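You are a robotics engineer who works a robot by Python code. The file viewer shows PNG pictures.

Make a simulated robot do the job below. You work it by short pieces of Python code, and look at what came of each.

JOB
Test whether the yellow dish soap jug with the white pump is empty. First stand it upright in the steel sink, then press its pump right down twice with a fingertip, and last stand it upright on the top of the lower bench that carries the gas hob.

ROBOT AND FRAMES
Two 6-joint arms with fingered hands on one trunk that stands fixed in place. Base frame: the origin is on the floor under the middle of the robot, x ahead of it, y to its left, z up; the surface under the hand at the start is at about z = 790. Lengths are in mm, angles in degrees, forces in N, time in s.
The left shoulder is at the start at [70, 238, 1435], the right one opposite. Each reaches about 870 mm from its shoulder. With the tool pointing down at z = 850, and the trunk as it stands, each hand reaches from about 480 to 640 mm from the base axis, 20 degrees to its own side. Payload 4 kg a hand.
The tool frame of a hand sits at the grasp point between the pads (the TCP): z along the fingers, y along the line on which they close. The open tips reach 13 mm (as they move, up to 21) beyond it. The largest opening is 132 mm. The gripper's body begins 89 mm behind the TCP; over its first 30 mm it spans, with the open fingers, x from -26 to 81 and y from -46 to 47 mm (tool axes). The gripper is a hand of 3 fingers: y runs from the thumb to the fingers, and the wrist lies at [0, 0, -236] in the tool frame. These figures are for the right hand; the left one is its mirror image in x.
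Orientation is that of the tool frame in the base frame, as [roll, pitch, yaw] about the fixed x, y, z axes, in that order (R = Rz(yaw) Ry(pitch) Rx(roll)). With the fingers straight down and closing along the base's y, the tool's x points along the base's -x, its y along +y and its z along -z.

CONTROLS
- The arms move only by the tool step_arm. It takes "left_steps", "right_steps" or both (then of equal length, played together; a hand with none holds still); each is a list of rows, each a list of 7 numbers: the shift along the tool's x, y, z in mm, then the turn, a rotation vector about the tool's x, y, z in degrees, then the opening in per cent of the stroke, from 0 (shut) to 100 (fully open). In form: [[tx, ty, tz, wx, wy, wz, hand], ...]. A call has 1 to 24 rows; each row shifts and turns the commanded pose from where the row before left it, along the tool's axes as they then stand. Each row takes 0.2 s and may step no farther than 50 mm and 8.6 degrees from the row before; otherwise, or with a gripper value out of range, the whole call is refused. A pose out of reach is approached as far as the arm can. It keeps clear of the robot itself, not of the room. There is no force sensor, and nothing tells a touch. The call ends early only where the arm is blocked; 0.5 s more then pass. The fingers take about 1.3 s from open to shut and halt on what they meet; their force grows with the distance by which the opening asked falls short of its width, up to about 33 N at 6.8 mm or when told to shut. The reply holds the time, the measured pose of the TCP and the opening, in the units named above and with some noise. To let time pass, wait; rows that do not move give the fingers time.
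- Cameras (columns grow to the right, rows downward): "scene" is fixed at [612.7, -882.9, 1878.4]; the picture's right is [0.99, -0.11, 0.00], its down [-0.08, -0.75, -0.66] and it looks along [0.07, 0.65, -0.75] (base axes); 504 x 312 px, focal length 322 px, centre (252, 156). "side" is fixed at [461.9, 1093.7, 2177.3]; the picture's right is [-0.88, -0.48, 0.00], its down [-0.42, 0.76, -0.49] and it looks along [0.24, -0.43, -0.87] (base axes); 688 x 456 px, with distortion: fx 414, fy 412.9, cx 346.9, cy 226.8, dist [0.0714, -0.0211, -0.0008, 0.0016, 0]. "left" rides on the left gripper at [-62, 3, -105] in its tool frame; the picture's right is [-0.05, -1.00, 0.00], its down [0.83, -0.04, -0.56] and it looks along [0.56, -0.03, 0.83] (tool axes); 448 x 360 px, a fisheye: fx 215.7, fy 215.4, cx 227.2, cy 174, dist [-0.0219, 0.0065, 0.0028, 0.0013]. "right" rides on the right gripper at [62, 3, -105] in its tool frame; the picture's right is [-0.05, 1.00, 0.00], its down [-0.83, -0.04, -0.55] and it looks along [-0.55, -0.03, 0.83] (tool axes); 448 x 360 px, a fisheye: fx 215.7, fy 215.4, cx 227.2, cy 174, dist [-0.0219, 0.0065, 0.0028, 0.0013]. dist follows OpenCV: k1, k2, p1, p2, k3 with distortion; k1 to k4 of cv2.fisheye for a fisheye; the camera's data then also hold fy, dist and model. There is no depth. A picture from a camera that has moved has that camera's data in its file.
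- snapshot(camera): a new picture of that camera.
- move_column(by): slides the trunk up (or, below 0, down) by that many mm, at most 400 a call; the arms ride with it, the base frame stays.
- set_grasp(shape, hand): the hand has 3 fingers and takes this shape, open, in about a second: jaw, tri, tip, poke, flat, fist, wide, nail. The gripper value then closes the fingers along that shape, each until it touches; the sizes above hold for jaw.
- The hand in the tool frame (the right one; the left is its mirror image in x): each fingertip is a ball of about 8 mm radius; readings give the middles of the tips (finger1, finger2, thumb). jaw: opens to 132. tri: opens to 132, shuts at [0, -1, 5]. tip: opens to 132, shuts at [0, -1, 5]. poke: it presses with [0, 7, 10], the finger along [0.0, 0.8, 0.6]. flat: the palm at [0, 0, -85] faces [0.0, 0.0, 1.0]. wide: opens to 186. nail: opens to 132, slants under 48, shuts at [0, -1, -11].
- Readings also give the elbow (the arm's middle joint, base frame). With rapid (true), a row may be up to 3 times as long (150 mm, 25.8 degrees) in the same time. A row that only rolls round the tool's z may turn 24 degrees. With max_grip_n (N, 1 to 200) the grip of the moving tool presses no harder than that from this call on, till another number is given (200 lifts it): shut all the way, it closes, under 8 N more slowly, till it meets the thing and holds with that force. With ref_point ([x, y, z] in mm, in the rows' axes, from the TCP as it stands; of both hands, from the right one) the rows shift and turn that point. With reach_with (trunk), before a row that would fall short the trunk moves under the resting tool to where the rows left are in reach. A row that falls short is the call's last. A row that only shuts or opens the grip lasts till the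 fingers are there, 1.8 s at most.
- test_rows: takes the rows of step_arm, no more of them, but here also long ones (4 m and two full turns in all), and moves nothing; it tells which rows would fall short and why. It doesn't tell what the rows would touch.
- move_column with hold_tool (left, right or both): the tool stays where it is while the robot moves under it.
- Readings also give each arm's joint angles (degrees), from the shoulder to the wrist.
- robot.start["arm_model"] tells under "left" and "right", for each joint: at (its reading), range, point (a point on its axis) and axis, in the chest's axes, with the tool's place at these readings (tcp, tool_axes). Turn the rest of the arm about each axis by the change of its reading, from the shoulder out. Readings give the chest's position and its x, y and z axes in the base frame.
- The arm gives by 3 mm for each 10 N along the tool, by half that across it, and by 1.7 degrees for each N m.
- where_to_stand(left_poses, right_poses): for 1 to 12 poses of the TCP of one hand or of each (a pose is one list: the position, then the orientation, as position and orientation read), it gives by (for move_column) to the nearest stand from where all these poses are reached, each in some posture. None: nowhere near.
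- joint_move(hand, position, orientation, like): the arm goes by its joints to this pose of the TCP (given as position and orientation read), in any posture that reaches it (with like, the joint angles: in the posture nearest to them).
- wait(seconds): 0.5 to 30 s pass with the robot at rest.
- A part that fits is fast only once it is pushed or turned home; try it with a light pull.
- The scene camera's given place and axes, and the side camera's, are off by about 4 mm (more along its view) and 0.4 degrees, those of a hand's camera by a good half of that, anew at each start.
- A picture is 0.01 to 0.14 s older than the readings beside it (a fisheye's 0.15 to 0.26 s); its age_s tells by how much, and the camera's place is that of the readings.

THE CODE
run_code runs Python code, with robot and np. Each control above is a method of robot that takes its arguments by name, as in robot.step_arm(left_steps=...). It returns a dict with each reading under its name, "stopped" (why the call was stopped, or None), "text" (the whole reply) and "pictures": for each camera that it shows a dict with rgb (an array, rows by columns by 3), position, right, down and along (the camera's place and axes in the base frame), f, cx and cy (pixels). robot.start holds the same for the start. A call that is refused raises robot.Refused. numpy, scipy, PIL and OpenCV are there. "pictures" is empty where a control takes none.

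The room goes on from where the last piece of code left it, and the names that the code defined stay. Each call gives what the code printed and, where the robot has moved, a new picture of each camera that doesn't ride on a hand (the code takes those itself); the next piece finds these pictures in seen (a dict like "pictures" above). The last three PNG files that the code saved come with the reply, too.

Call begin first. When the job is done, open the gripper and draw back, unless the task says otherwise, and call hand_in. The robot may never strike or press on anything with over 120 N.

Request:
begin()

```text
The code runs in /workdir/runs/start0.
clock: 0.0
left_position: [656.3, 237.5, 1159.1]
left_orientation: [180.0, 0.0, -179.9]
left_opening: 131.9
left_shape: jaw
left_fingertips: [[-12.3, 73.8, 5.5], [12.2, 73.4, 5.7], [-0.4, -75.1, 3.3]]
left_joint angles: [57.1, 0.0, 0.0, 59.0, 0.0, -116.0, 90.1]
left_elbow: [353.1, 238.1, 1287.3]
right_position: [657.0, -238.2, 1159.5]
right_orientation: [180.0, 0.0, -180.0]
right_opening: 131.9
right_shape: jaw
right_fingertips: [[12.4, 74.0, 4.2], [-11.8, 74.2, 4.5], [0.2, -74.2, 4.5]]
right_joint angles: [57.2, 0.0, 0.0, 58.9, 0.0, -116.0, -90.0]
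right_elbow: [357.5, -236.7, 1287.4]
trunk travel left (down, up): [-881.0, 59.0]
chest position: [5.9, 0.8, 1435.6]
chest axes: [[1.0, 0.0, -0.0039], [0.0, 1.0, 0.0], [0.0039, 0.0, 1.0]]
at 0 s; pictures: scene, side
```

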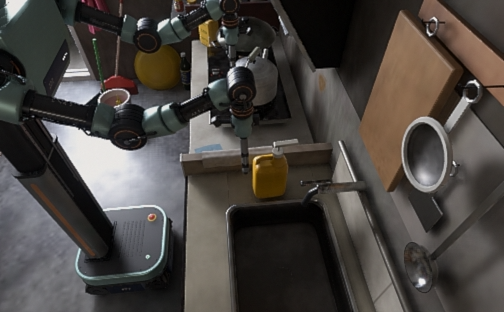

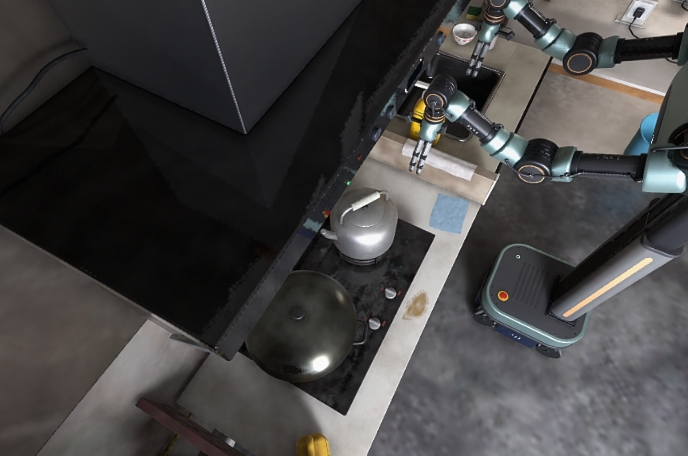

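```python
from PIL import Image
import cv2, json
print({k:(v if k!='pictures' else list(v)) for k,v in robot.start.items()})
def save(p,name,s=2,crop=None):
    im=Image.fromarray(p['rgb'] if isinstance(p,dict) else p)
    if crop: im=im.crop(crop)
    im=im.resize((int(im.width*s),int(im.height*s)),Image.LANCZOS); im.save(name)
L=robot.snapshot(camera='left'); R=robot.snapshot(camera='right')
print({k:v for k,v in L.items() if k!='pictures'})
pl=L['pictures']['left']; pr=R['pictures']['right']
print({k:v for k,v in pl.items() if k!='rgb'})
save(pl,'l.png',2.5); save(pr,'r.png',2.5)
save(robot.start['pictures']['scene'],'s.png',3)
```

```text
{'stopped': None, 'text': 'clock: 0.0\nleft_position: [656.3, 237.5, 1159.1]\nleft_orientation: [180.0, 0.0, -179.9]\nleft_opening: 131.9\nleft_shape: jaw\nleft_fingertips: [[-12.3, 73.8, 5.5], [12.2, 73.4, 5.7], [-0.4, -75.1, 3.3]]\nleft_joint angles: [57.1, 0.0, 0.0, 59.0, 0.0, -116.0, 90.1]\nleft_elbow: [353.1, 238.1, 1287.3]\nright_position: [657.0, -238.2, 1159.5]\nright_orientation: [180.0, 0.0, -180.0]\nright_opening: 131.9\nright_shape: jaw\nright_fingertips: [[12.4, 74.0, 4.2], [-11.8, 74.2, 4.5], [0.2, -74.2, 4.5]]\nright_joint angles: [57.2, 0.0, 0.0, 58.9, 0.0, -116.0, -90.0]\nright_elbow: [357.5, -236.7, 1287.4]\ntrunk travel left (down, up): [-881.0, 59.0]\nchest position: [5.9, 0.8, 1435.6]\nchest axes: [[1.0, 0.0, -0.0039], [0.0, 1.0, 0.0], [0.0039, 0.0, 1.0]]', 'clock': 0.0, 'left_position': [656.3, 237.5, 1159.1], 'left_orientation': [180.0, 0.0, -179.9], 'left_opening': 131.9, 'left_shape': 'jaw', 'left_fingertips': [[-12.3, 73.8, 5.5], [12.2, 73.4, 5.7], [-0.4, -75.1, 3.3]], 'left_joint angles': [57.1, 0.0, 0.0, 59.0, 0.0, -116.0, 90.1], 'left_elbow': [353.1, 238.1, 1287.3], 'right_position': [657.0, -238.2, 1159.5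], 'right_orientation': [180.0, 0.0, -180.0], 'right_opening': 131.9, 'right_shape': 'jaw', 'right_fingertips': [[12.4, 74.0, 4.2], [-11.8, 74.2, 4.5], [0.2, -74.2, 4.5]], 'right_joint angles': [57.2, 0.0, 0.0, 58.9, 0.0, -116.0, -90.0], 'right_elbow': [357.5, -236.7, 1287.4], 'trunk travel left (down, up)': [-881.0, 59.0], 'chest position': [5.9, 0.8, 1435.6], 'chest axes': [[1.0, 0.0, -0.0039], [0.0, 1.0, 0.0], [0.0039, 0.0, 1.0]], 'pictures': ['scene', 'right', 'left', 'side'], 'arm_model': {'left': {'at': [57.12, 0.0, 0.0, 59.03, 0.01, -115.97, 90.09], 'range': [[-66.0, 170.0], [-23.0, 147.0], [0.0, 0.0], [2.0, 144.0], [-164.0, 164.0], [-115.0, 115.0], [-172.0, 172.0]], 'point': [[64.4, 167.9, 0.7], [64.4, 237.7, 0.7], [145.4, 237.7, -51.2], [350.5, 237.7, -147.1], [454.2, 237.7, -129.0], [646.4, 237.7, -33.7], [646.8, 237.7, -88.7]], 'axis': [[0.0, -1.0, 0.0], [0.5396, 0.0, 0.8419], [0.0, 0.0, 0.0], [0.0, -1.0, 0.0], [-0.8959, 0.0, -0.4443], [0.0, -1.0, 0.0001], [-0.0071, 0.0001, 1.0]], 'slides': [False, False, False, False, False, False, False], 'tcp': [648.0, 237.7, -270.1], 'tool_axes': [[-1.0, -0.0016, -0.0071], [-0.0016, 1.0, -0.0001], [0.0071, -0.0001, -1.0]]}, 'right': {'at': [57.25, 0.0, 0.0, 58.9, -0.01, -115.98, -90.01], 'range': [[-66.0, 170.0], [-23.0, 147.0], [0.0, 0.0], [2.0, 144.0], [-164.0, 164.0], [-115.0, 115.0], [-172.0, 172.0]], 'point': [[64.4, -167.9, 0.7], [64.4, -237.7, 0.7], [145.5, -237.7, -51.0], [350.8, -237.7, -146.5], [454.5, -237.7, -128.4], [646.7, -237.7, -33.1], [647.1, -237.7, -88.1]], 'axis': [[0.0, -1.0, 0.0], [-0.5378, 0.0, -0.8431], [0.0, 0.0, 0.0], [0.0, -1.0, 0.0], [0.8959, 0.0, 0.4442], [-0.0001, -1.0, 0.0002], [0.0069, -0.0002, -1.0]], 'slides': [False, False, False, False, False, False, False], 'tcp': [648.3, -237.7, -269.5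], 'tool_axes': [[-1.0, 0.0, -0.0069], [0.0, 1.0, -0.0002], [0.0069, -0.0002, -1.0]]}}}
{'stopped': None, 'text': 'taken', 'taken': ''}
{'position': array([ 718.1,  240.3, 1262.8]), 'right': array([ 5.340e-02, -9.986e-01,  1.000e-04]), 'down': array([-0.8302, -0.0443,  0.5559]), 'along': array([-0.5551, -0.0298, -0.8313]), 'f': 215.7, 'cx': 227.2, 'cy': 174.0, 'fy': 215.4, 'dist': array([-0.0219,  0.0065,  0.0028,  0.0013]), 'model': 'fisheye', 'age_s': 0.232}
at 0 s; pictures: l.png, r.png, s.png
```

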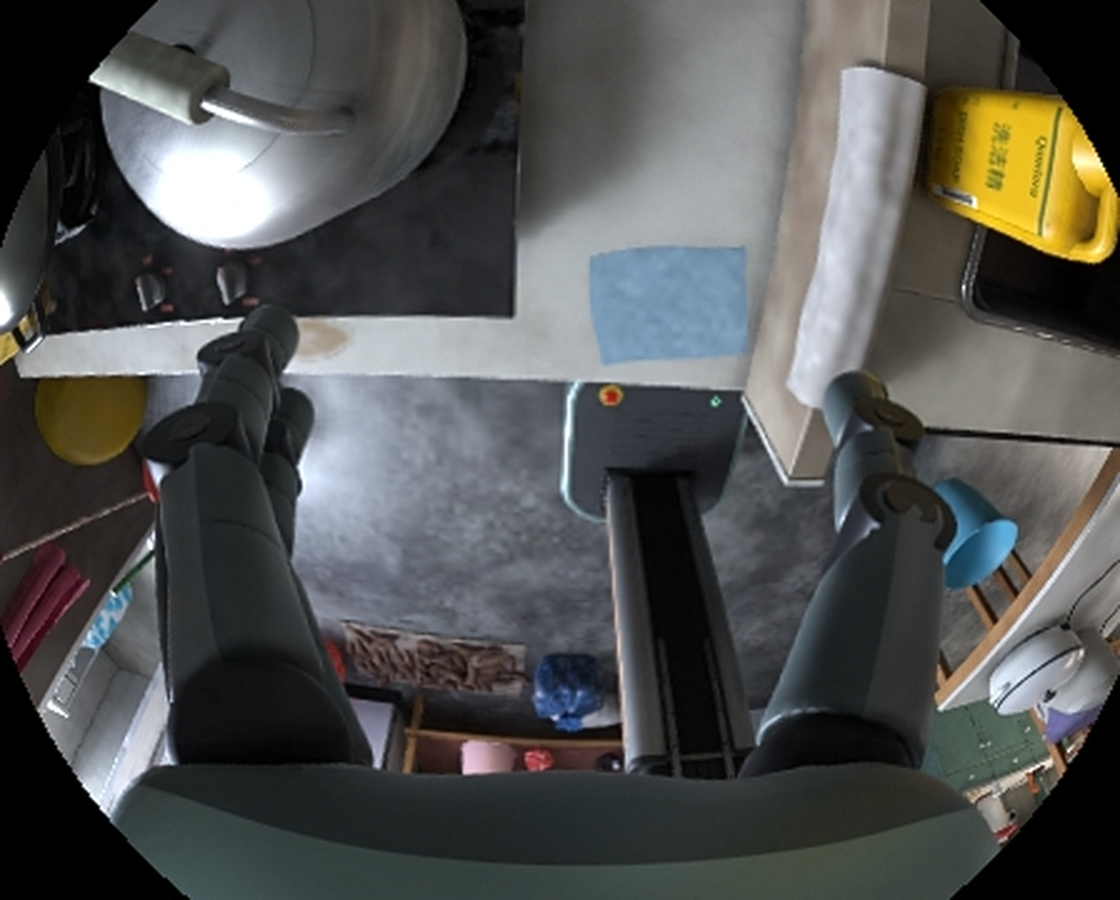

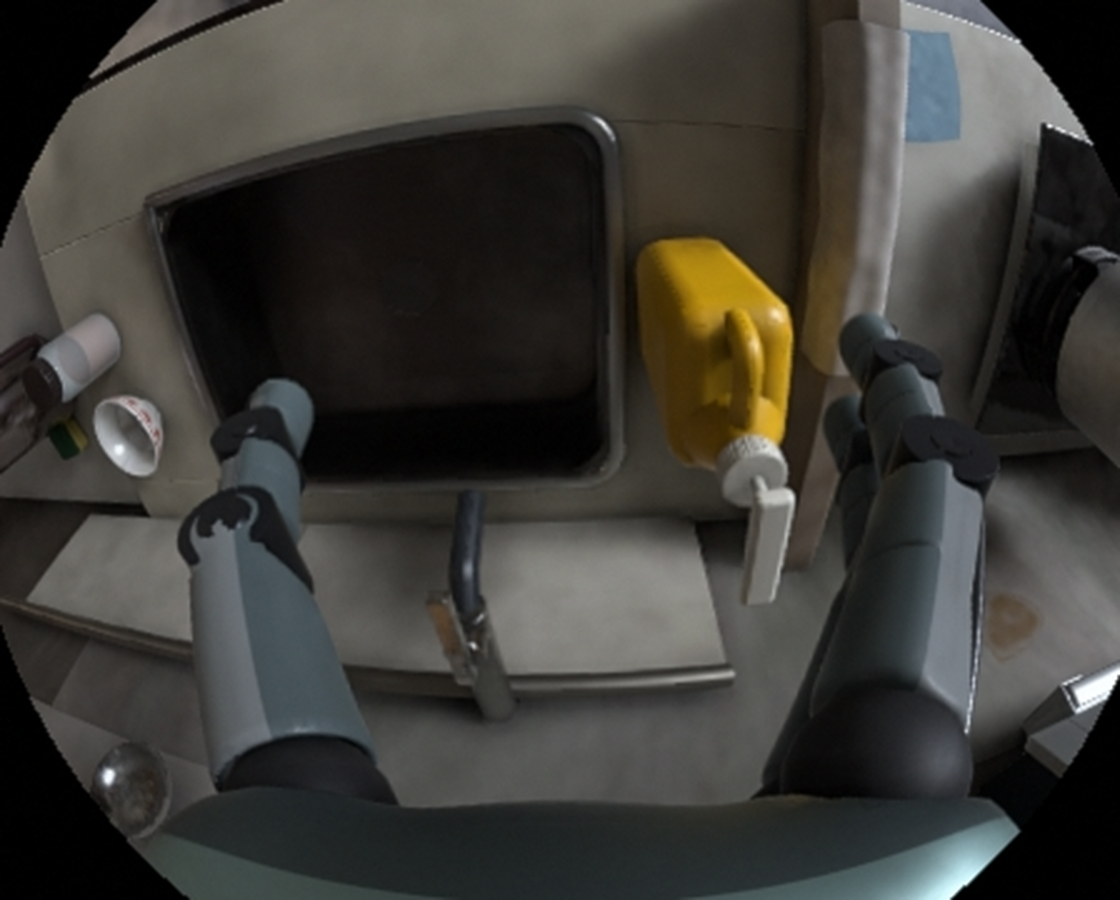

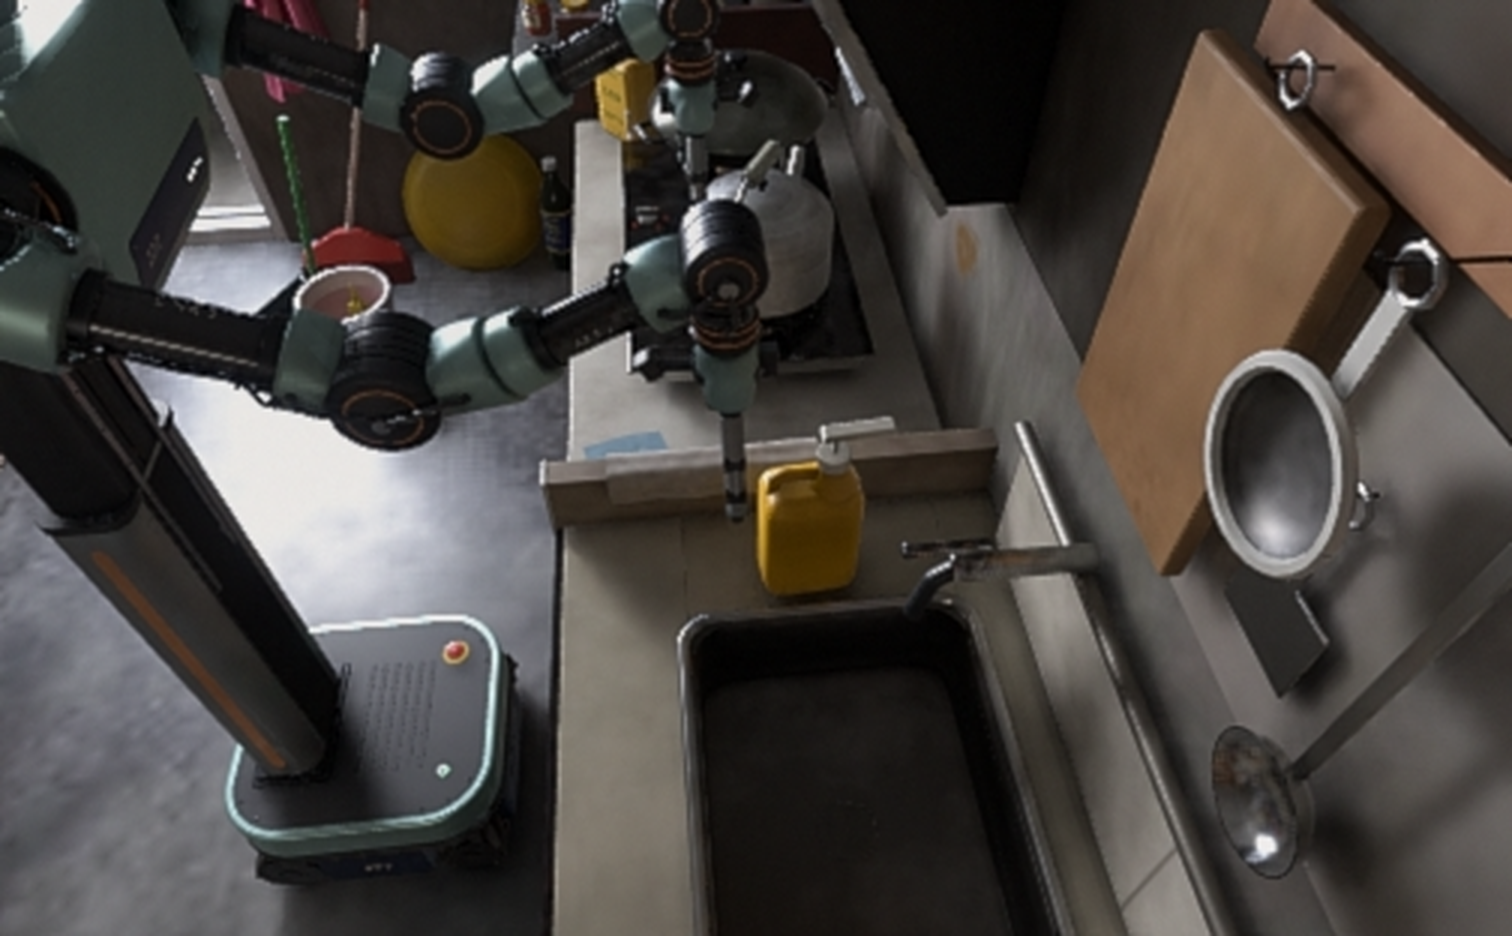

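```python
from scipy.spatial.transform import Rotation as Rot
from scipy.optimize import least_squares
np.set_printoptions(precision=1,suppress=True,linewidth=160)
def Kof(p): return np.array([[p['f'],0,p['cx']],[0,p.get('fy',p['f']),p['cy']],[0,0,1.]])
def Rc(p): return np.array([p['right'],p['down'],p['along']],float)
def ray(p,u,v):
    pt=np.array([[[u,v]]],float)
    if p.get('model')=='fisheye':
        x=(u-p['cx'])/p['f']; y=(v-p['cy'])/p['fy']; td=np.hypot(x,y); k=p['dist']; t=td
        for i in range(20):
            t=td/(1+k[0]*t**2+k[1]*t**4+k[2]*t**6+k[3]*t**8)
        d=np.array([np.sin(t)*x/max(td,1e-9),np.sin(t)*y/max(td,1e-9),np.cos(t)])
    else:
        n=cv2.undistortPoints(pt,Kof(p),np.array(p.get('dist',np.zeros(5)),float))[0,0]; d=np.array([n[0],n[1],1])
    d=Rc(p).T@d
    return np.array(p['position'],float),d/np.linalg.norm(d)
def proj(p,P):
    P=np.atleast_2d(np.array(P,float)); c=(P-p['position'])@Rc(p).T
    if p.get('model')=='fisheye':
        r=np.hypot(c[:,0],c[:,1]); t=np.arctan2(r,c[:,2]); k=p['dist']
        td=t*(1+k[0]*t**2+k[1]*t**4+k[2]*t**6+k[3]*t**8)
        return np.c_[p['cx']+p['f']*td*c[:,0]/np.maximum(r,1e-9),p['cy']+p['fy']*td*c[:,1]/np.maximum(r,1e-9)]
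    return cv2.projectPoints(c,np.zeros(3),np.zeros(3),Kof(p),np.array(p.get('dist',np.zeros(5)),float))[0][:,0]
def onz(p,u,v,z):
    o,d=ray(p,u,v); return o+d*(z-o[2])/d[2]
def tri(*obs):
    A=np.zeros((3,3)); b=np.zeros(3); rs=[]
    for p,u,v in obs:
        o,d=ray(p,u,v); M=np.eye(3)-np.outer(d,d); A+=M; b+=M@o; rs.append((o,M))
    X=np.linalg.solve(A,b); return X,np.array([np.linalg.norm(M@(X-o)) for o,M in rs])
def zoom(p,name,crop,s=6,step=10,gain=1.0,pts=None,gamma=1.0):
    im=p['rgb'].astype(float)/255
    im=(np.clip(im*gain,0,1)**gamma*255).astype(np.uint8)
    x0,y0,x1,y1=crop
    im=np.array(Image.fromarray(im).crop(crop).resize((int((x1-x0)*s),int((y1-y0)*s)),Image.BICUBIC))
    for x in range((x0//step+1)*step,x1,step):
        X=int((x-x0+.5)*s); cv2.line(im,(X,0),(X,8),(255,255,0),1); cv2.putText(im,str(x),(X-12,20),0,.4,(255,255,0),1)
    for y in range((y0//step+1)*step,y1,step):
        Y=int((y-y0+.5)*s); cv2.line(im,(0,Y),(8,Y),(255,255,0),1); cv2.putText(im,str(y),(10,Y+4),0,.4,(255,255,0),1)
    for x in range((x0//step+1)*step,x1,step):
        for y in range((y0//step+1)*step,y1,step):
            cv2.circle(im,(int((x-x0+.5)*s),int((y-y0+.5)*s)),1,(0,255,255),-1)
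    if pts is not None:
        for u,v in proj(p,pts): cv2.circle(im,(int((u-x0+.5)*s),int((v-y0+.5)*s)),3,(255,0,0),-1)
    Image.fromarray(im).save(name)
S0=robot.start['pictures']['scene']; D0=robot.start['pictures']['side']; L0=pl; R0=pr
zoom(S0,'a.png',(220,110,380,240),8,gamma=.7)
zoom(D0,'b.png',(330,20,530,260),5,20,gamma=.8)
zoom(R0,'c.png',(220,30,380,260),5,gamma=.7)
```

```text
at 0 s; pictures: a.png, b.png, c.png
```

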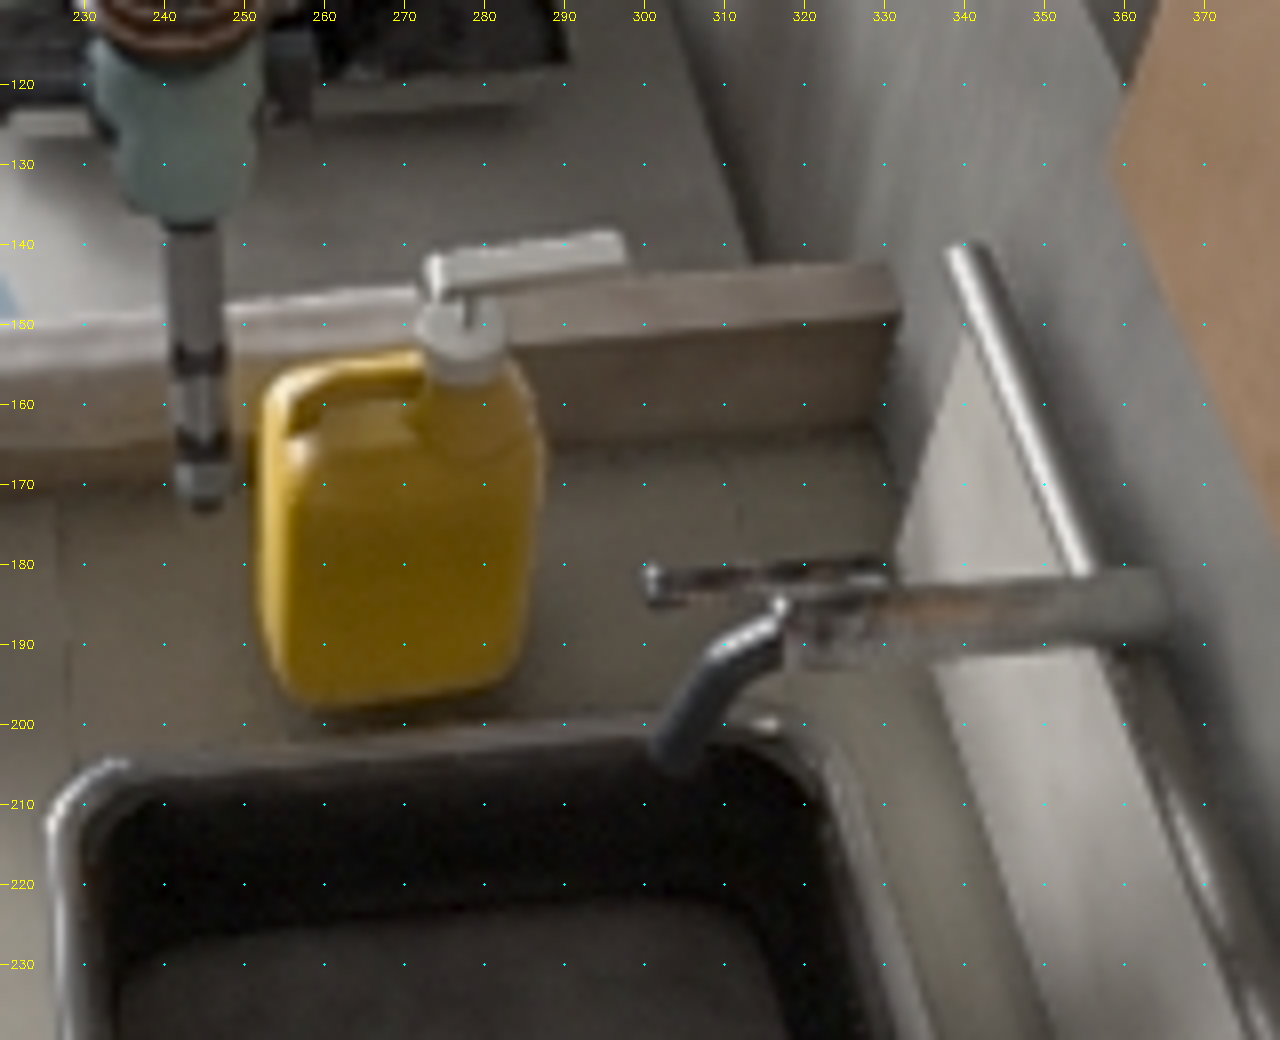

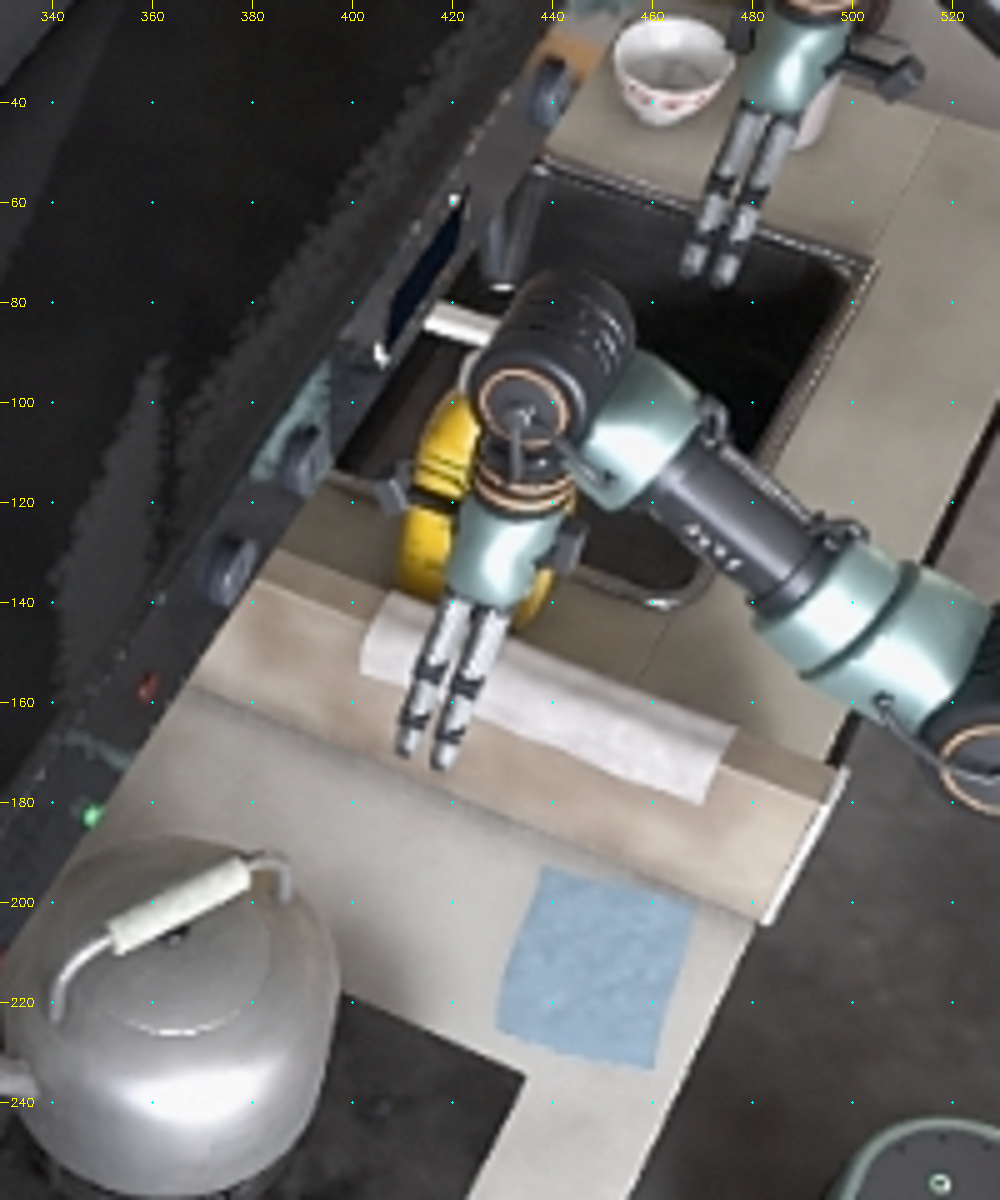

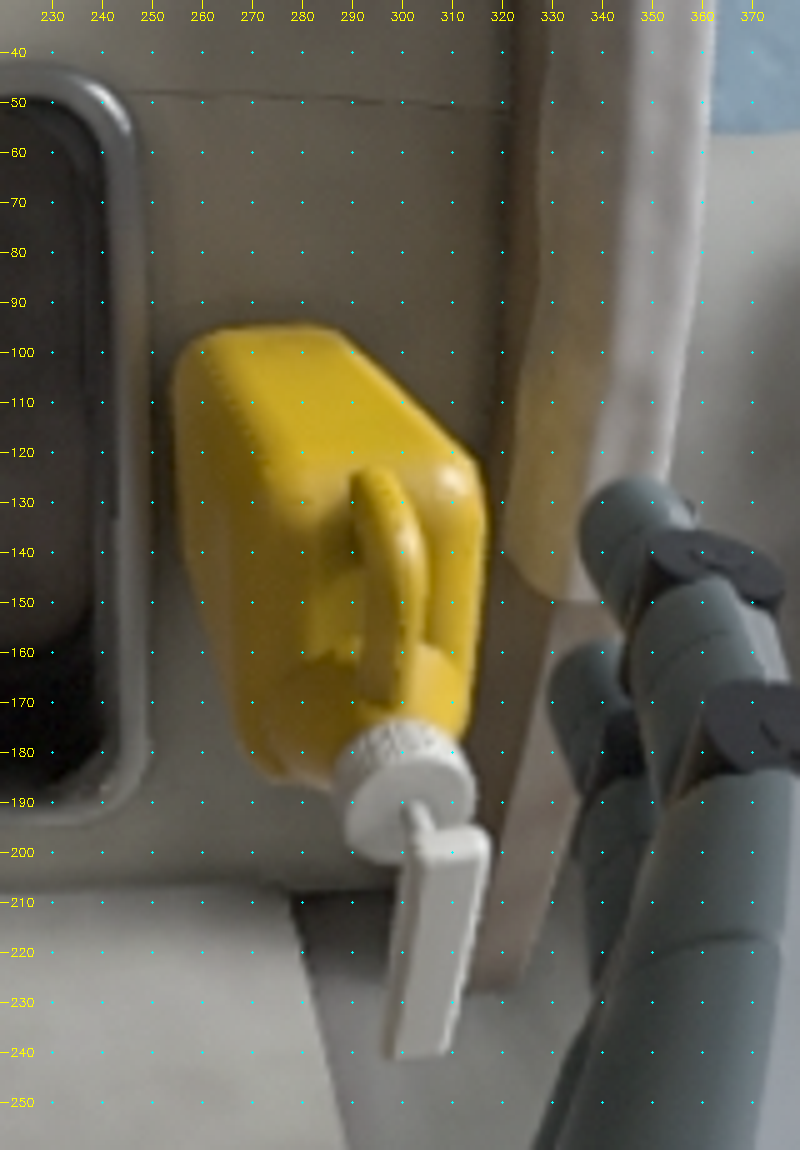

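```python
print('head rear top',tri((R0,309.5,198.5),(S0,274,142.5)))
print('head tip top',tri((R0,304,240),(S0,296.5,139.5),(D0,415,83)))
print('cap top ctr',tri((R0,301,191),(S0,277.5,150.5)))
print('cloth corner near divider, +x',tri((L0,745/2.5-.3,247/2.5-.3),(D0,438,193)))
print('cloth corner hob side,+x',tri((L0,590/2.5-.3,256/2.5-.3),(D0,429,225)))
print('cloth corner hob side,-x',tri((L0,603/2.5-.3,363/2.5-.3),(D0,460.5,233)))
print('cloth corner div side,-x',tri((L0,746/2.5-.3,353/2.5-.3),(D0,468,200.5)))
print('hob corner',tri((L0,514/2.5-.3,316/2.5-.3),(D0,434.5,235)))
print('sink far corner', tri((R0,146/2.5,200/2.5),(D0,505,72)))
print('seam', tri((R0,320,51.5),(S0,226.5,171)))
print('spout', tri((R0,471/2.5,492/2.5),(S0,304,205)))
print('divider front top', tri((L0,790/2.5,483/2.5),(D0,495,180)), tri((L0,823/2.5,483/2.5),(D0,499,173)))
zoom(R0,'a.png',(40,20,300,300),4,20,gamma=.5)
zoom(S0,'b.png',(170,130,400,312),5,20,gamma=.5)
zoom(L0,'c.png',(180,0,448,210),4.5,20,gamma=1)
```

```text
head rear top (array([ 766. , -141.2, 1077.5]), array([3.8, 3.8]))
head tip top (array([ 843.5, -130.6, 1072.5]), array([5.6, 5.6, 9.4]))
cap top ctr (array([ 781.3, -141.6, 1039.7]), array([0.8, 0.8]))
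cloth corner near divider, +x (array([600.3,  44.3, 715.9]), array([3.9, 3.9]))
cloth corner hob side,+x (array([573.2, 208.2, 718.6]), array([5.2, 5.2]))
cloth corner hob side,-x (array([449.1, 183.7, 717.5]), array([6., 6.]))
cloth corner div side,-x (array([475.6,  18.6, 713.6]), array([3.1, 3.1]))
hob corner (array([530.9, 280.2, 788.5]), array([3.2, 3.2]))
sink far corner (array([ 584.8, -665.5,  812.9]), array([4., 4.]))
seam (array([596.6, -47.4, 832.1]), array([0.8, 0.8]))
spout (array([ 847.5, -320.9,  959. ]), array([0.1, 0.1]))
divider front top (array([417.4,   6.1, 881.6]), array([2.2, 2.2])) (array([414.9, -35.1, 877.7]), array([2.7, 2.7]))
at 0 s; pictures: a.png, b.png, c.png
```

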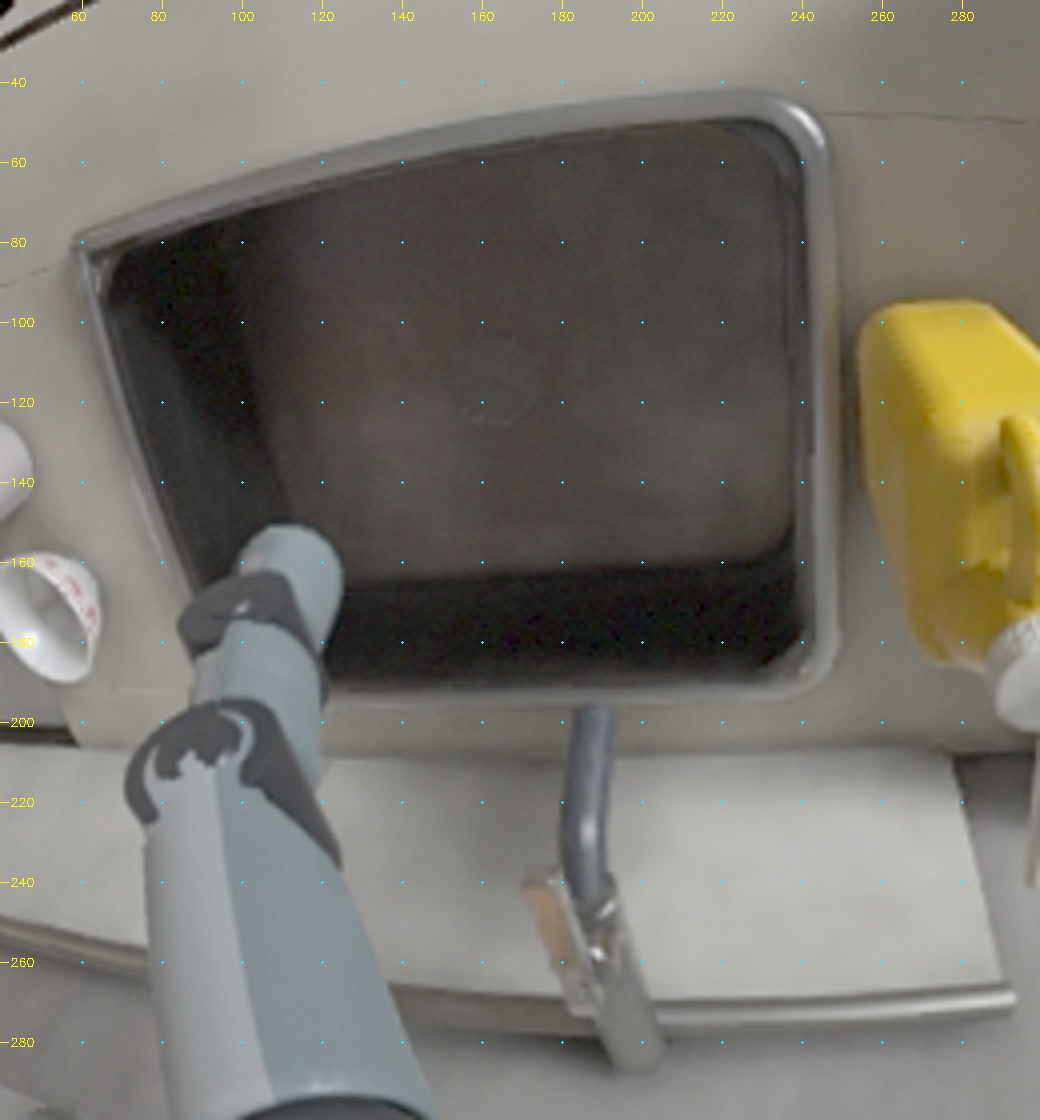

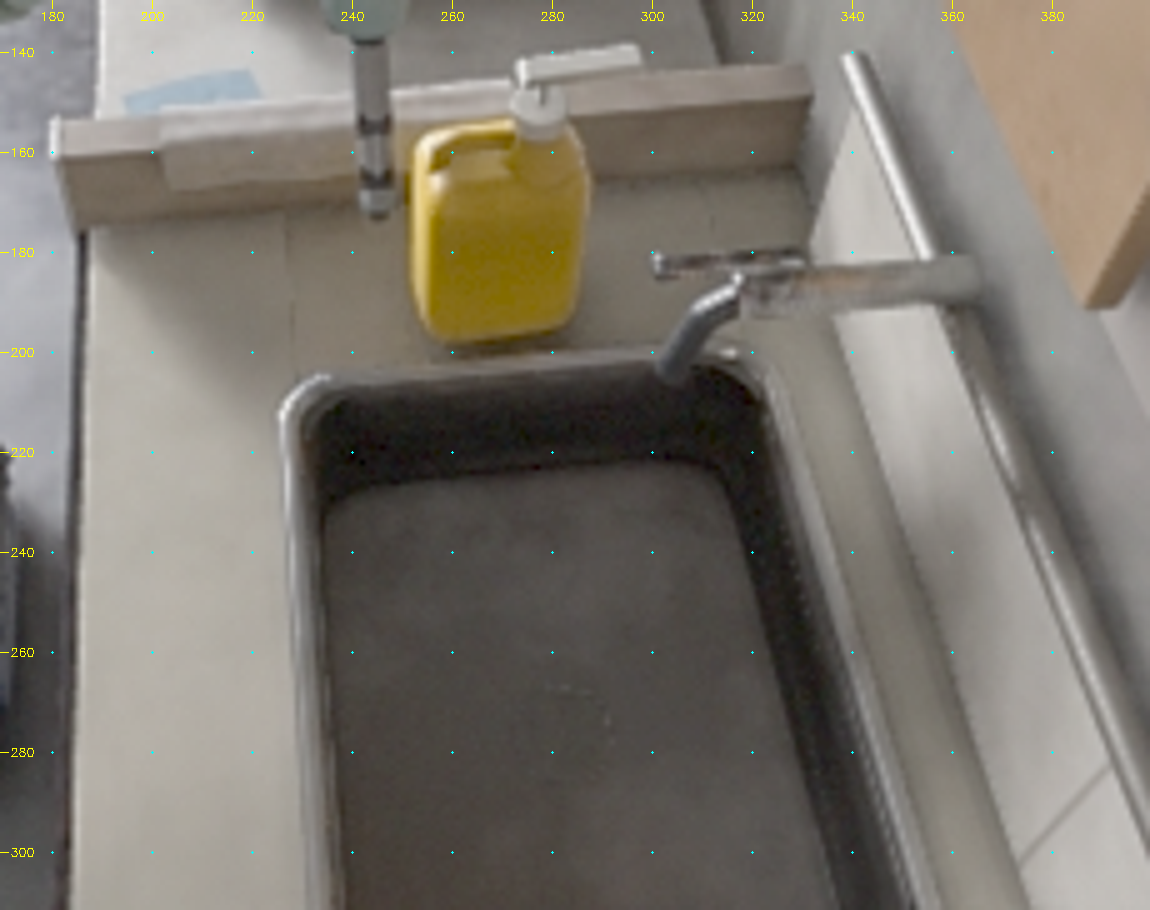

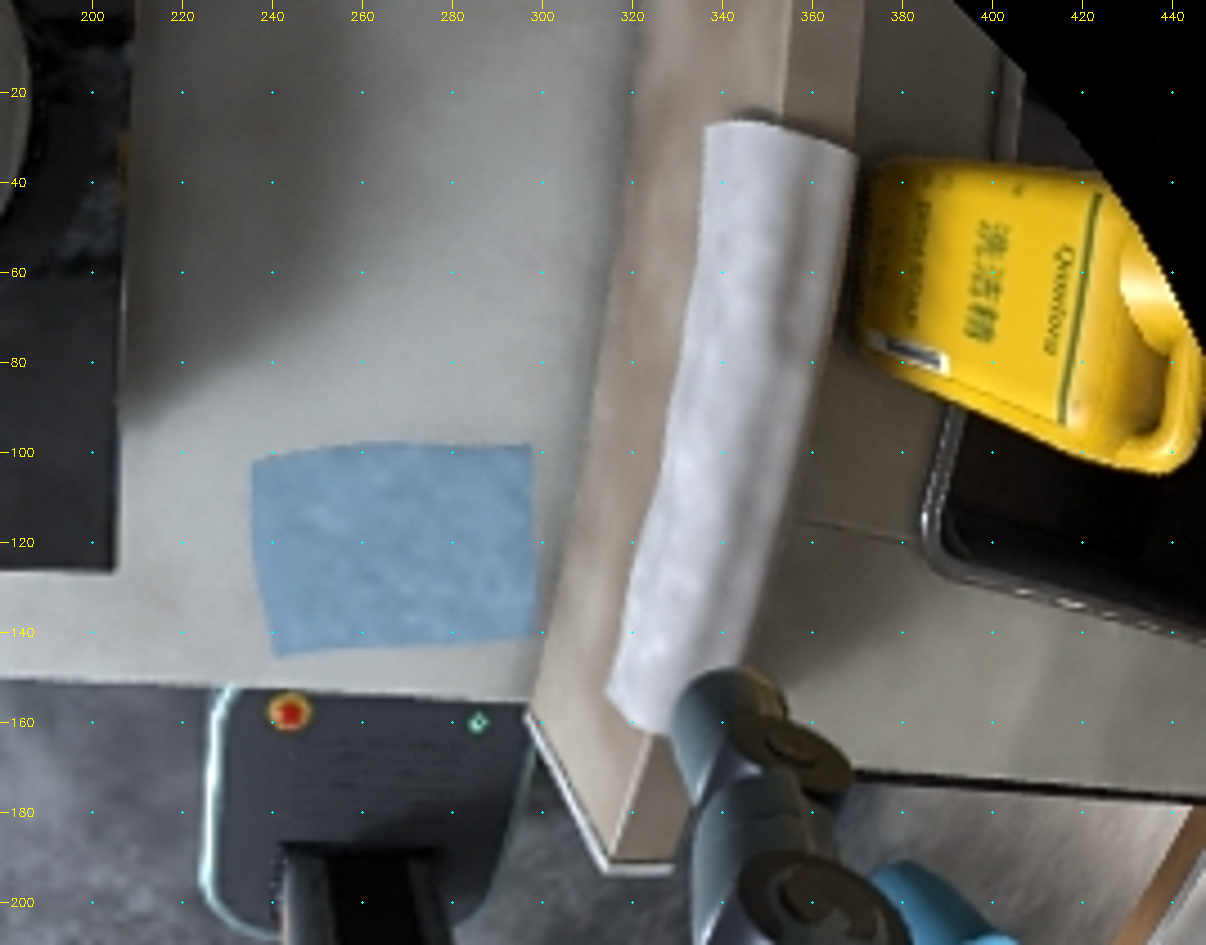

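```python
print('divider far end',onz(S0,331,148,880), tri((S0,331,148),(R0,323.5,227)))
print('tap base',tri((S0,363,185),(R0,199,284)))
print('tap lever tip',tri((S0,301,182),(R0,173,240)))
print('sink floor corner',tri((S0,315,225),(R0,235,157)))
print('drain',tri((S0,280,277),(R0,163,114)))
for z in (800,810,820):
    print(z,[onz(R0,u,v,z) for u,v in [(240,120),(180,53),(180,190),(75,130)]],[onz(S0,u,v,z) for u,v in [(270,205),(231,260),(337,260)]])
for z in (1400,1500,1600,1700): print(z,onz(D0,230,358,z),onz(D0,440,35,z))
AM=robot.start['arm_model']
ST=dict(robot.start)
def Rof(o): return Rot.from_euler('xyz',o,degrees=True).as_matrix()
def eul(Rm): return list(map(float,Rot.from_matrix(Rm).as_euler('xyz',degrees=True)))
def fk(hand,q,chest):
    m=AM[hand]; T=np.eye(4); pts=[]
    for i in range(7):
        a=np.array(m['axis'][i]); p=np.array(m['point'][i])
        pts.append(T[:3,:3]@p+T[:3,3]+chest)
        if np.linalg.norm(a)<.5: continue
        Rr=Rot.from_rotvec(a/np.linalg.norm(a)*np.radians(q[i]-m['at'][i])).as_matrix()
        M=np.eye(4); M[:3,:3]=Rr; M[:3,3]=p-Rr@p; T=T@M
    return T[:3,:3]@np.array(m['tcp'])+T[:3,3]+chest, T[:3,:3]@np.array(m['tool_axes']).T, np.array(pts)
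def ik(hand,P,Rm,cz,q0=None):
    chest=np.array([5.9,0.8,cz]); idx=[0,1,3,4,5,6]; q0=np.array(q0 if q0 is not None else AM[hand]['at'],float)
    lo=np.array([AM[hand]['range'][i][0] for i in idx]); hi=np.array([AM[hand]['range'][i][1] for i in idx])
    def f(x):
        q=np.zeros(7); q[idx]=x; p,Rr,_=fk(hand,q,chest)
        return np.r_[p-P,200*Rot.from_matrix(Rr@Rm.T).as_rotvec()]
    r=least_squares(f,np.clip(q0[idx],lo+.1,hi-.1),bounds=(lo,hi)); q=np.zeros(7); q[idx]=r.x
    return q,np.linalg.norm(r.fun),fk(hand,q,chest)[2]
def TR(tilt,yaw=0,roll=0):
    # tool z tilted from straight down toward heading yaw; roll about tool z
    t=np.radians(tilt); M=np.array([[-np.cos(t),0,-np.sin(t)],[0,1,0],[np.sin(t),0,-np.cos(t)]]).T
    return Rot.from_euler('z',yaw,degrees=True).as_matrix()@M@Rot.from_euler('z',roll,degrees=True).as_matrix()
for nm,P,Rm in [('pick',(735,-141,945),TR(45)),('sink',(735,-400,790),TR(45)),('bench0',(720,110,850),TR(45,0)),('bench30',(720,110,850),TR(45,30)),('bench45',(720,120,850),TR(45,45)),('bench60',(720,120,850),TR(45,60)),('b60 30',(720,110,850),TR(60,30))]:
    for cz in (1435,1300,1150):
        q,e,pts=ik('right',np.array(P,float),Rm,cz); print(nm,cz,q,round(e,1),'elbow',pts[3],'wrist',pts[5])
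```

```text
divider far end [1039.4   -9.3  880. ] (array([1047.4,   10.3,  874.1]), array([11.1, 11.1]))
tap base (array([1027.9, -319.9, 1045.3]), array([0.5, 0.5]))
tap lever tip (array([ 821.4, -319.2, 1086.3]), array([2.2, 2.2]))
sink floor corner (array([ 954.7, -226.6,  630.3]), array([2.7, 2.7]))
drain (array([ 770.7, -438.9,  655.8]), array([4., 4.]))
800 [array([ 760.9, -214.8,  800. ]), array([ 598. , -333.7,  800. ]), array([ 952.7, -385.4,  800. ]), array([ 738. , -663.3,  800. ])] [array([ 755.5, -209.6,  800. ]), array([ 589.4, -416.2,  800. ]), array([ 954.4, -455.2,  800. ])]
810 [array([ 757.4, -215.3,  810. ]), array([ 598. , -331.5,  810. ]), array([ 945.1, -382.2,  810. ]), array([ 735. , -654.1,  810. ])] [array([ 754.2, -215.9,  810. ]), array([ 589.6, -420.6,  810. ]), array([ 951.2, -459.1,  810. ])]
820 [array([ 753.8, -215.7,  820. ]), array([ 598. , -329.4,  820. ]), array([ 937.4, -378.9,  820. ]), array([ 732. , -644.9,  820. ])] [array([ 752.8, -222.1,  820. ]), array([ 589.8, -424.9,  820. ]), array([ 948.1, -463.1,  820. ])]
1400 [ 726.9 1050.6 1400. ] [ 740.8   29.5 1400. ]
1500 [ 692.9 1056.1 1500. ] [ 705.   166.4 1500. ]
1600 [ 658.8 1061.7 1600. ] [ 669.1  303.3 1600. ]
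1700 [ 624.7 1067.2 1700. ] [ 633.2  440.2 1700. ]
pick 1435 [ 31.5 -10.1   0.   50.3 -16.2 -37.9 -79.5] 0.0 elbow [ 261.5 -180.5 1182.8] wrist [ 567.9 -141.1 1112.2]
pick 1300 [ 31.1 -12.9   0.   75.1 -14.2 -61.8 -86.3] 0.0 elbow [ 258.3 -165.5 1049.2] wrist [ 567.9 -141.  1112.2]
pick 1150 [ 42.1 -14.8   0.   85.3 -14.9 -82.8 -88.8] 0.0 elbow [ 301.2 -155.1  941.6] wrist [ 567.9 -141.  1112.2]
sink 1435 [  40.3   12.2    0.    10.7   55.8  -10.5 -144.4] 68.8 elbow [ 296.8 -304.7 1217.1] wrist [ 519.7 -371.5 1002. ]
sink 1300 [  37.9   15.8    0.    33.6   32.2  -30.4 -116.6] 0.0 elbow [ 284.2 -324.1 1076.4] wrist [ 567.9 -400.   957.2]
sink 1150 [ 32.6  20.7   0.   68.9  24.  -58.3 -98.6] 0.0 elbow [ 257.8 -350.2  914.7] wrist [ 567.9 -400.   957.2]
bench0 1435 [ 43.4 -23.    0.    9.4 -57.1 -13.  -34.4] 84.9 elbow [ 295.6 -111.6 1242.7] wrist [ 512.4   11.9 1047.4]
bench0 1300 [ 58.7 -23.    0.    2.  -24.8 -19.  -60.5] 66.4 elbow [ 338.6 -111.6 1174.1] wrist [ 578.4   12.  1007.9]
bench0 1150 [ 76.9 -23.    0.    2.   -2.5 -44.2 -74. ] 91.1 elbow [ 364.7 -111.6 1114.1] wrist [ 644.3   12.  1030.9]
bench30 1435 [  43.6  -21.9    0.    10.7   -4.3  -11.2 -106.9] 67.1 elbow [ 297.8 -117.3 1241.6] wrist [ 521.6    0.3 1050.7]
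bench30 1300 [  59.4  -23.     0.     2.     3.3  -19.7 -108.1] 10.5 elbow [ 340.1 -111.6 1177.3] wrist [ 581.8   12.  1014. ]
bench30 1150 [  49.2  -23.     0.    49.3    7.2  -61.1 -112.5] 41.8 elbow [ 314.  -111.6  981.5] wrist [ 616.5  -22.5 1012. ]
bench45 1435 [  44.5  -20.5    0.    10.7   25.   -16.4 -145.4] 75.2 elbow [ 303.  -124.5 1243.5] wrist [ 531.9  -13.9 1054.4]
bench45 1300 [  55.6  -21.9    0.    10.7   18.7  -29.1 -134. ] 8.1 elbow [ 333.4 -117.5 1158.4] wrist [ 592.3   -0.1 1018.4]
bench45 1150 [  51.1  -23.     0.    46.3   12.9  -62.4 -125.3] 18.0 elbow [ 319.3 -111.6  989.5] wrist [ 621.1  -18.  1013.5]
bench60 1435 [  45.7  -18.8    0.    10.7   35.8  -23.9 -165.6] 86.2 elbow [ 309.3 -133.6 1246.2] wrist [ 544.5  -31.9 1059.8]
bench60 1300 [  56.6  -19.3    0.    10.7   32.2  -37.1 -156. ] 23.9 elbow [ 340.1 -131.  1160.3] wrist [ 605.6  -26.9 1022.2]
bench60 1150 [  55.7  -21.3    0.    39.3   20.7  -64.9 -139. ] 0.0 elbow [ 334.5 -120.4 1008.1] wrist [ 636.5  -24.8 1017.2]
b60 30 1435 [  39.6  -21.1    0.    13.1   59.9   -3.6 -172. ] 68.4 elbow [ 284.7 -121.5 1225. ] wrist [ 504.7   -8.5 1026.9]
b60 30 1300 [  38.5  -23.     0.    30.1   18.7  -15.2 -131. ] 5.8 elbow [ 278.1 -111.6 1089. ] wrist [547.2   0.8 965. ]
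b60 30 1150 [  36.2  -23.     0.    61.5   16.8  -47.5 -125.7] 40.6 elbow [ 269.6 -111.6  931. ] wrist [577.9 -42.7 956.5]
at 0 s; pictures: none, as the robot has not moved
```

```python
OPEN={'left':100,'right':100}
def upd(r):
    for k,v in r.items():
        if k not in('pictures',): ST[k]=v
    if r.get('stopped'): print('STOPPED',r['stopped'])
    return r
def pose(h): return np.array(ST[h+'_position'],float),Rof(ST[h+'_orientation'])
CMD={h:pose(h) for h in('left','right')}
def mkrows(h,P,Rm,op=None,step=30,ang=6,start=None):
    P0,R0_=start if start is not None else CMD[h]
    P=np.array(P,float); Rm=R0_ if Rm is None else Rm
    rv=Rot.from_matrix(R0_.T@Rm).as_rotvec()
    n=int(max(1,np.ceil(np.linalg.norm(P-P0)/step),np.ceil(np.degrees(np.linalg.norm(rv))/ang)))
    rows=[]; Rp=R0_
    for i in range(n):
        t=Rp.T@(P-P0)/n; rows.append([*map(float,t),*map(float,np.degrees(rv/n)),float(OPEN[h] if op is None else op)])
        Rp=Rp@Rot.from_rotvec(rv/n).as_matrix()
    return rows,(P,Rm)
def rep(h):
    p,Rm=pose(h); print(h,'t',ST['clock'],'pos',p,'ori',ST[h+'_orientation'],'open',ST[h+'_opening'],'err',p-CMD[h][0],np.degrees(Rot.from_matrix(Rm@CMD[h][1].T).as_rotvec()),'q',ST[h+'_joint angles'],'chest',ST['chest position'][2])
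def go(h,P,Rm=None,op=None,step=30,ang=6,test=True,**kw):
    rows,tgt=mkrows(h,P,Rm,op,step,ang)
    for i in range(0,len(rows),24):
        r=upd(robot.step_arm(**{h+'_steps':rows[i:i+24]},**kw))
        if r.get('stopped') or 'short' in r['text']:
            print(r['text']); CMD[h]=pose(h); rep(h); raise RuntimeError('stopped')
    CMD[h]=tgt
    if op is not None: OPEN[h]=op
    rep(h); return r
def snap(c): return robot.snapshot(camera=c)['pictures'][c]
rows,_=mkrows('right',(650,-420,1159),TR(10,0)); print(robot.test_rows(right_steps=rows)['text'])
r=go('right',(650,-420,1159),TR(10,0)); print(r['text'])
R1=snap('right'); zoom(R1,'a.png',(0,0,448,360),3,20,gamma=.6)
```

```text
every row is in reach
right fingertips at the last pose, as now bent (base frame): [[638.0, -346.0, 1153.0], [661.0, -346.0, 1158.0], [649.0, -495.0, 1157.0]]
right t 2.6 pos [ 649.6 -419.7 1162.2] ori [-179.9, 10.1, -179.9] open 131.9 err [-0.4  0.3  3.2] [-0.1 -0.1  0.1] q [50.5, 22.6, 0.0, 66.9, 17.9, -108.5, -99.3] chest 1433.9
clock: 2.6
left_position: [657.5, 237.2, 1158.8]
left_orientation: [180.0, -0.1, -179.9]
left_opening: 131.9
left_shape: jaw
left_fingertips: [[-12.3, 73.8, 5.5], [12.2, 73.4, 5.7], [-0.4, -75.1, 3.3]]
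left_joint angles: [57.2, 0.0, 0.0, 58.9, 0.0, -116.0, 90.1]
left_elbow: [355.5, 240.7, 1285.2]
right_position: [649.6, -419.7, 1162.2]
right_orientation: [-179.9, 10.1, -179.9]
right_opening: 131.9
right_shape: jaw
right_fingertips: [[12.4, 74.0, 4.2], [-11.8, 74.2, 4.5], [0.2, -74.2, 4.5]]
right_joint angles: [50.5, 22.6, 0.0, 66.9, 17.9, -108.5, -99.3]
right_elbow: [317.5, -359.0, 1268.1]
right joints allow a turn about the tool's z of: [270.0, -70.0]
trunk travel left (down, up): [-881.0, 59.0]
chest position: [5.2, -0.8, 1433.9]
chest axes: [[1.0, -0.0001, -0.0036], [0.0001, 1.0, 0.0007], [0.0036, -0.0007, 1.0]]
at 3 s; pictures: scene, side, a.png
```

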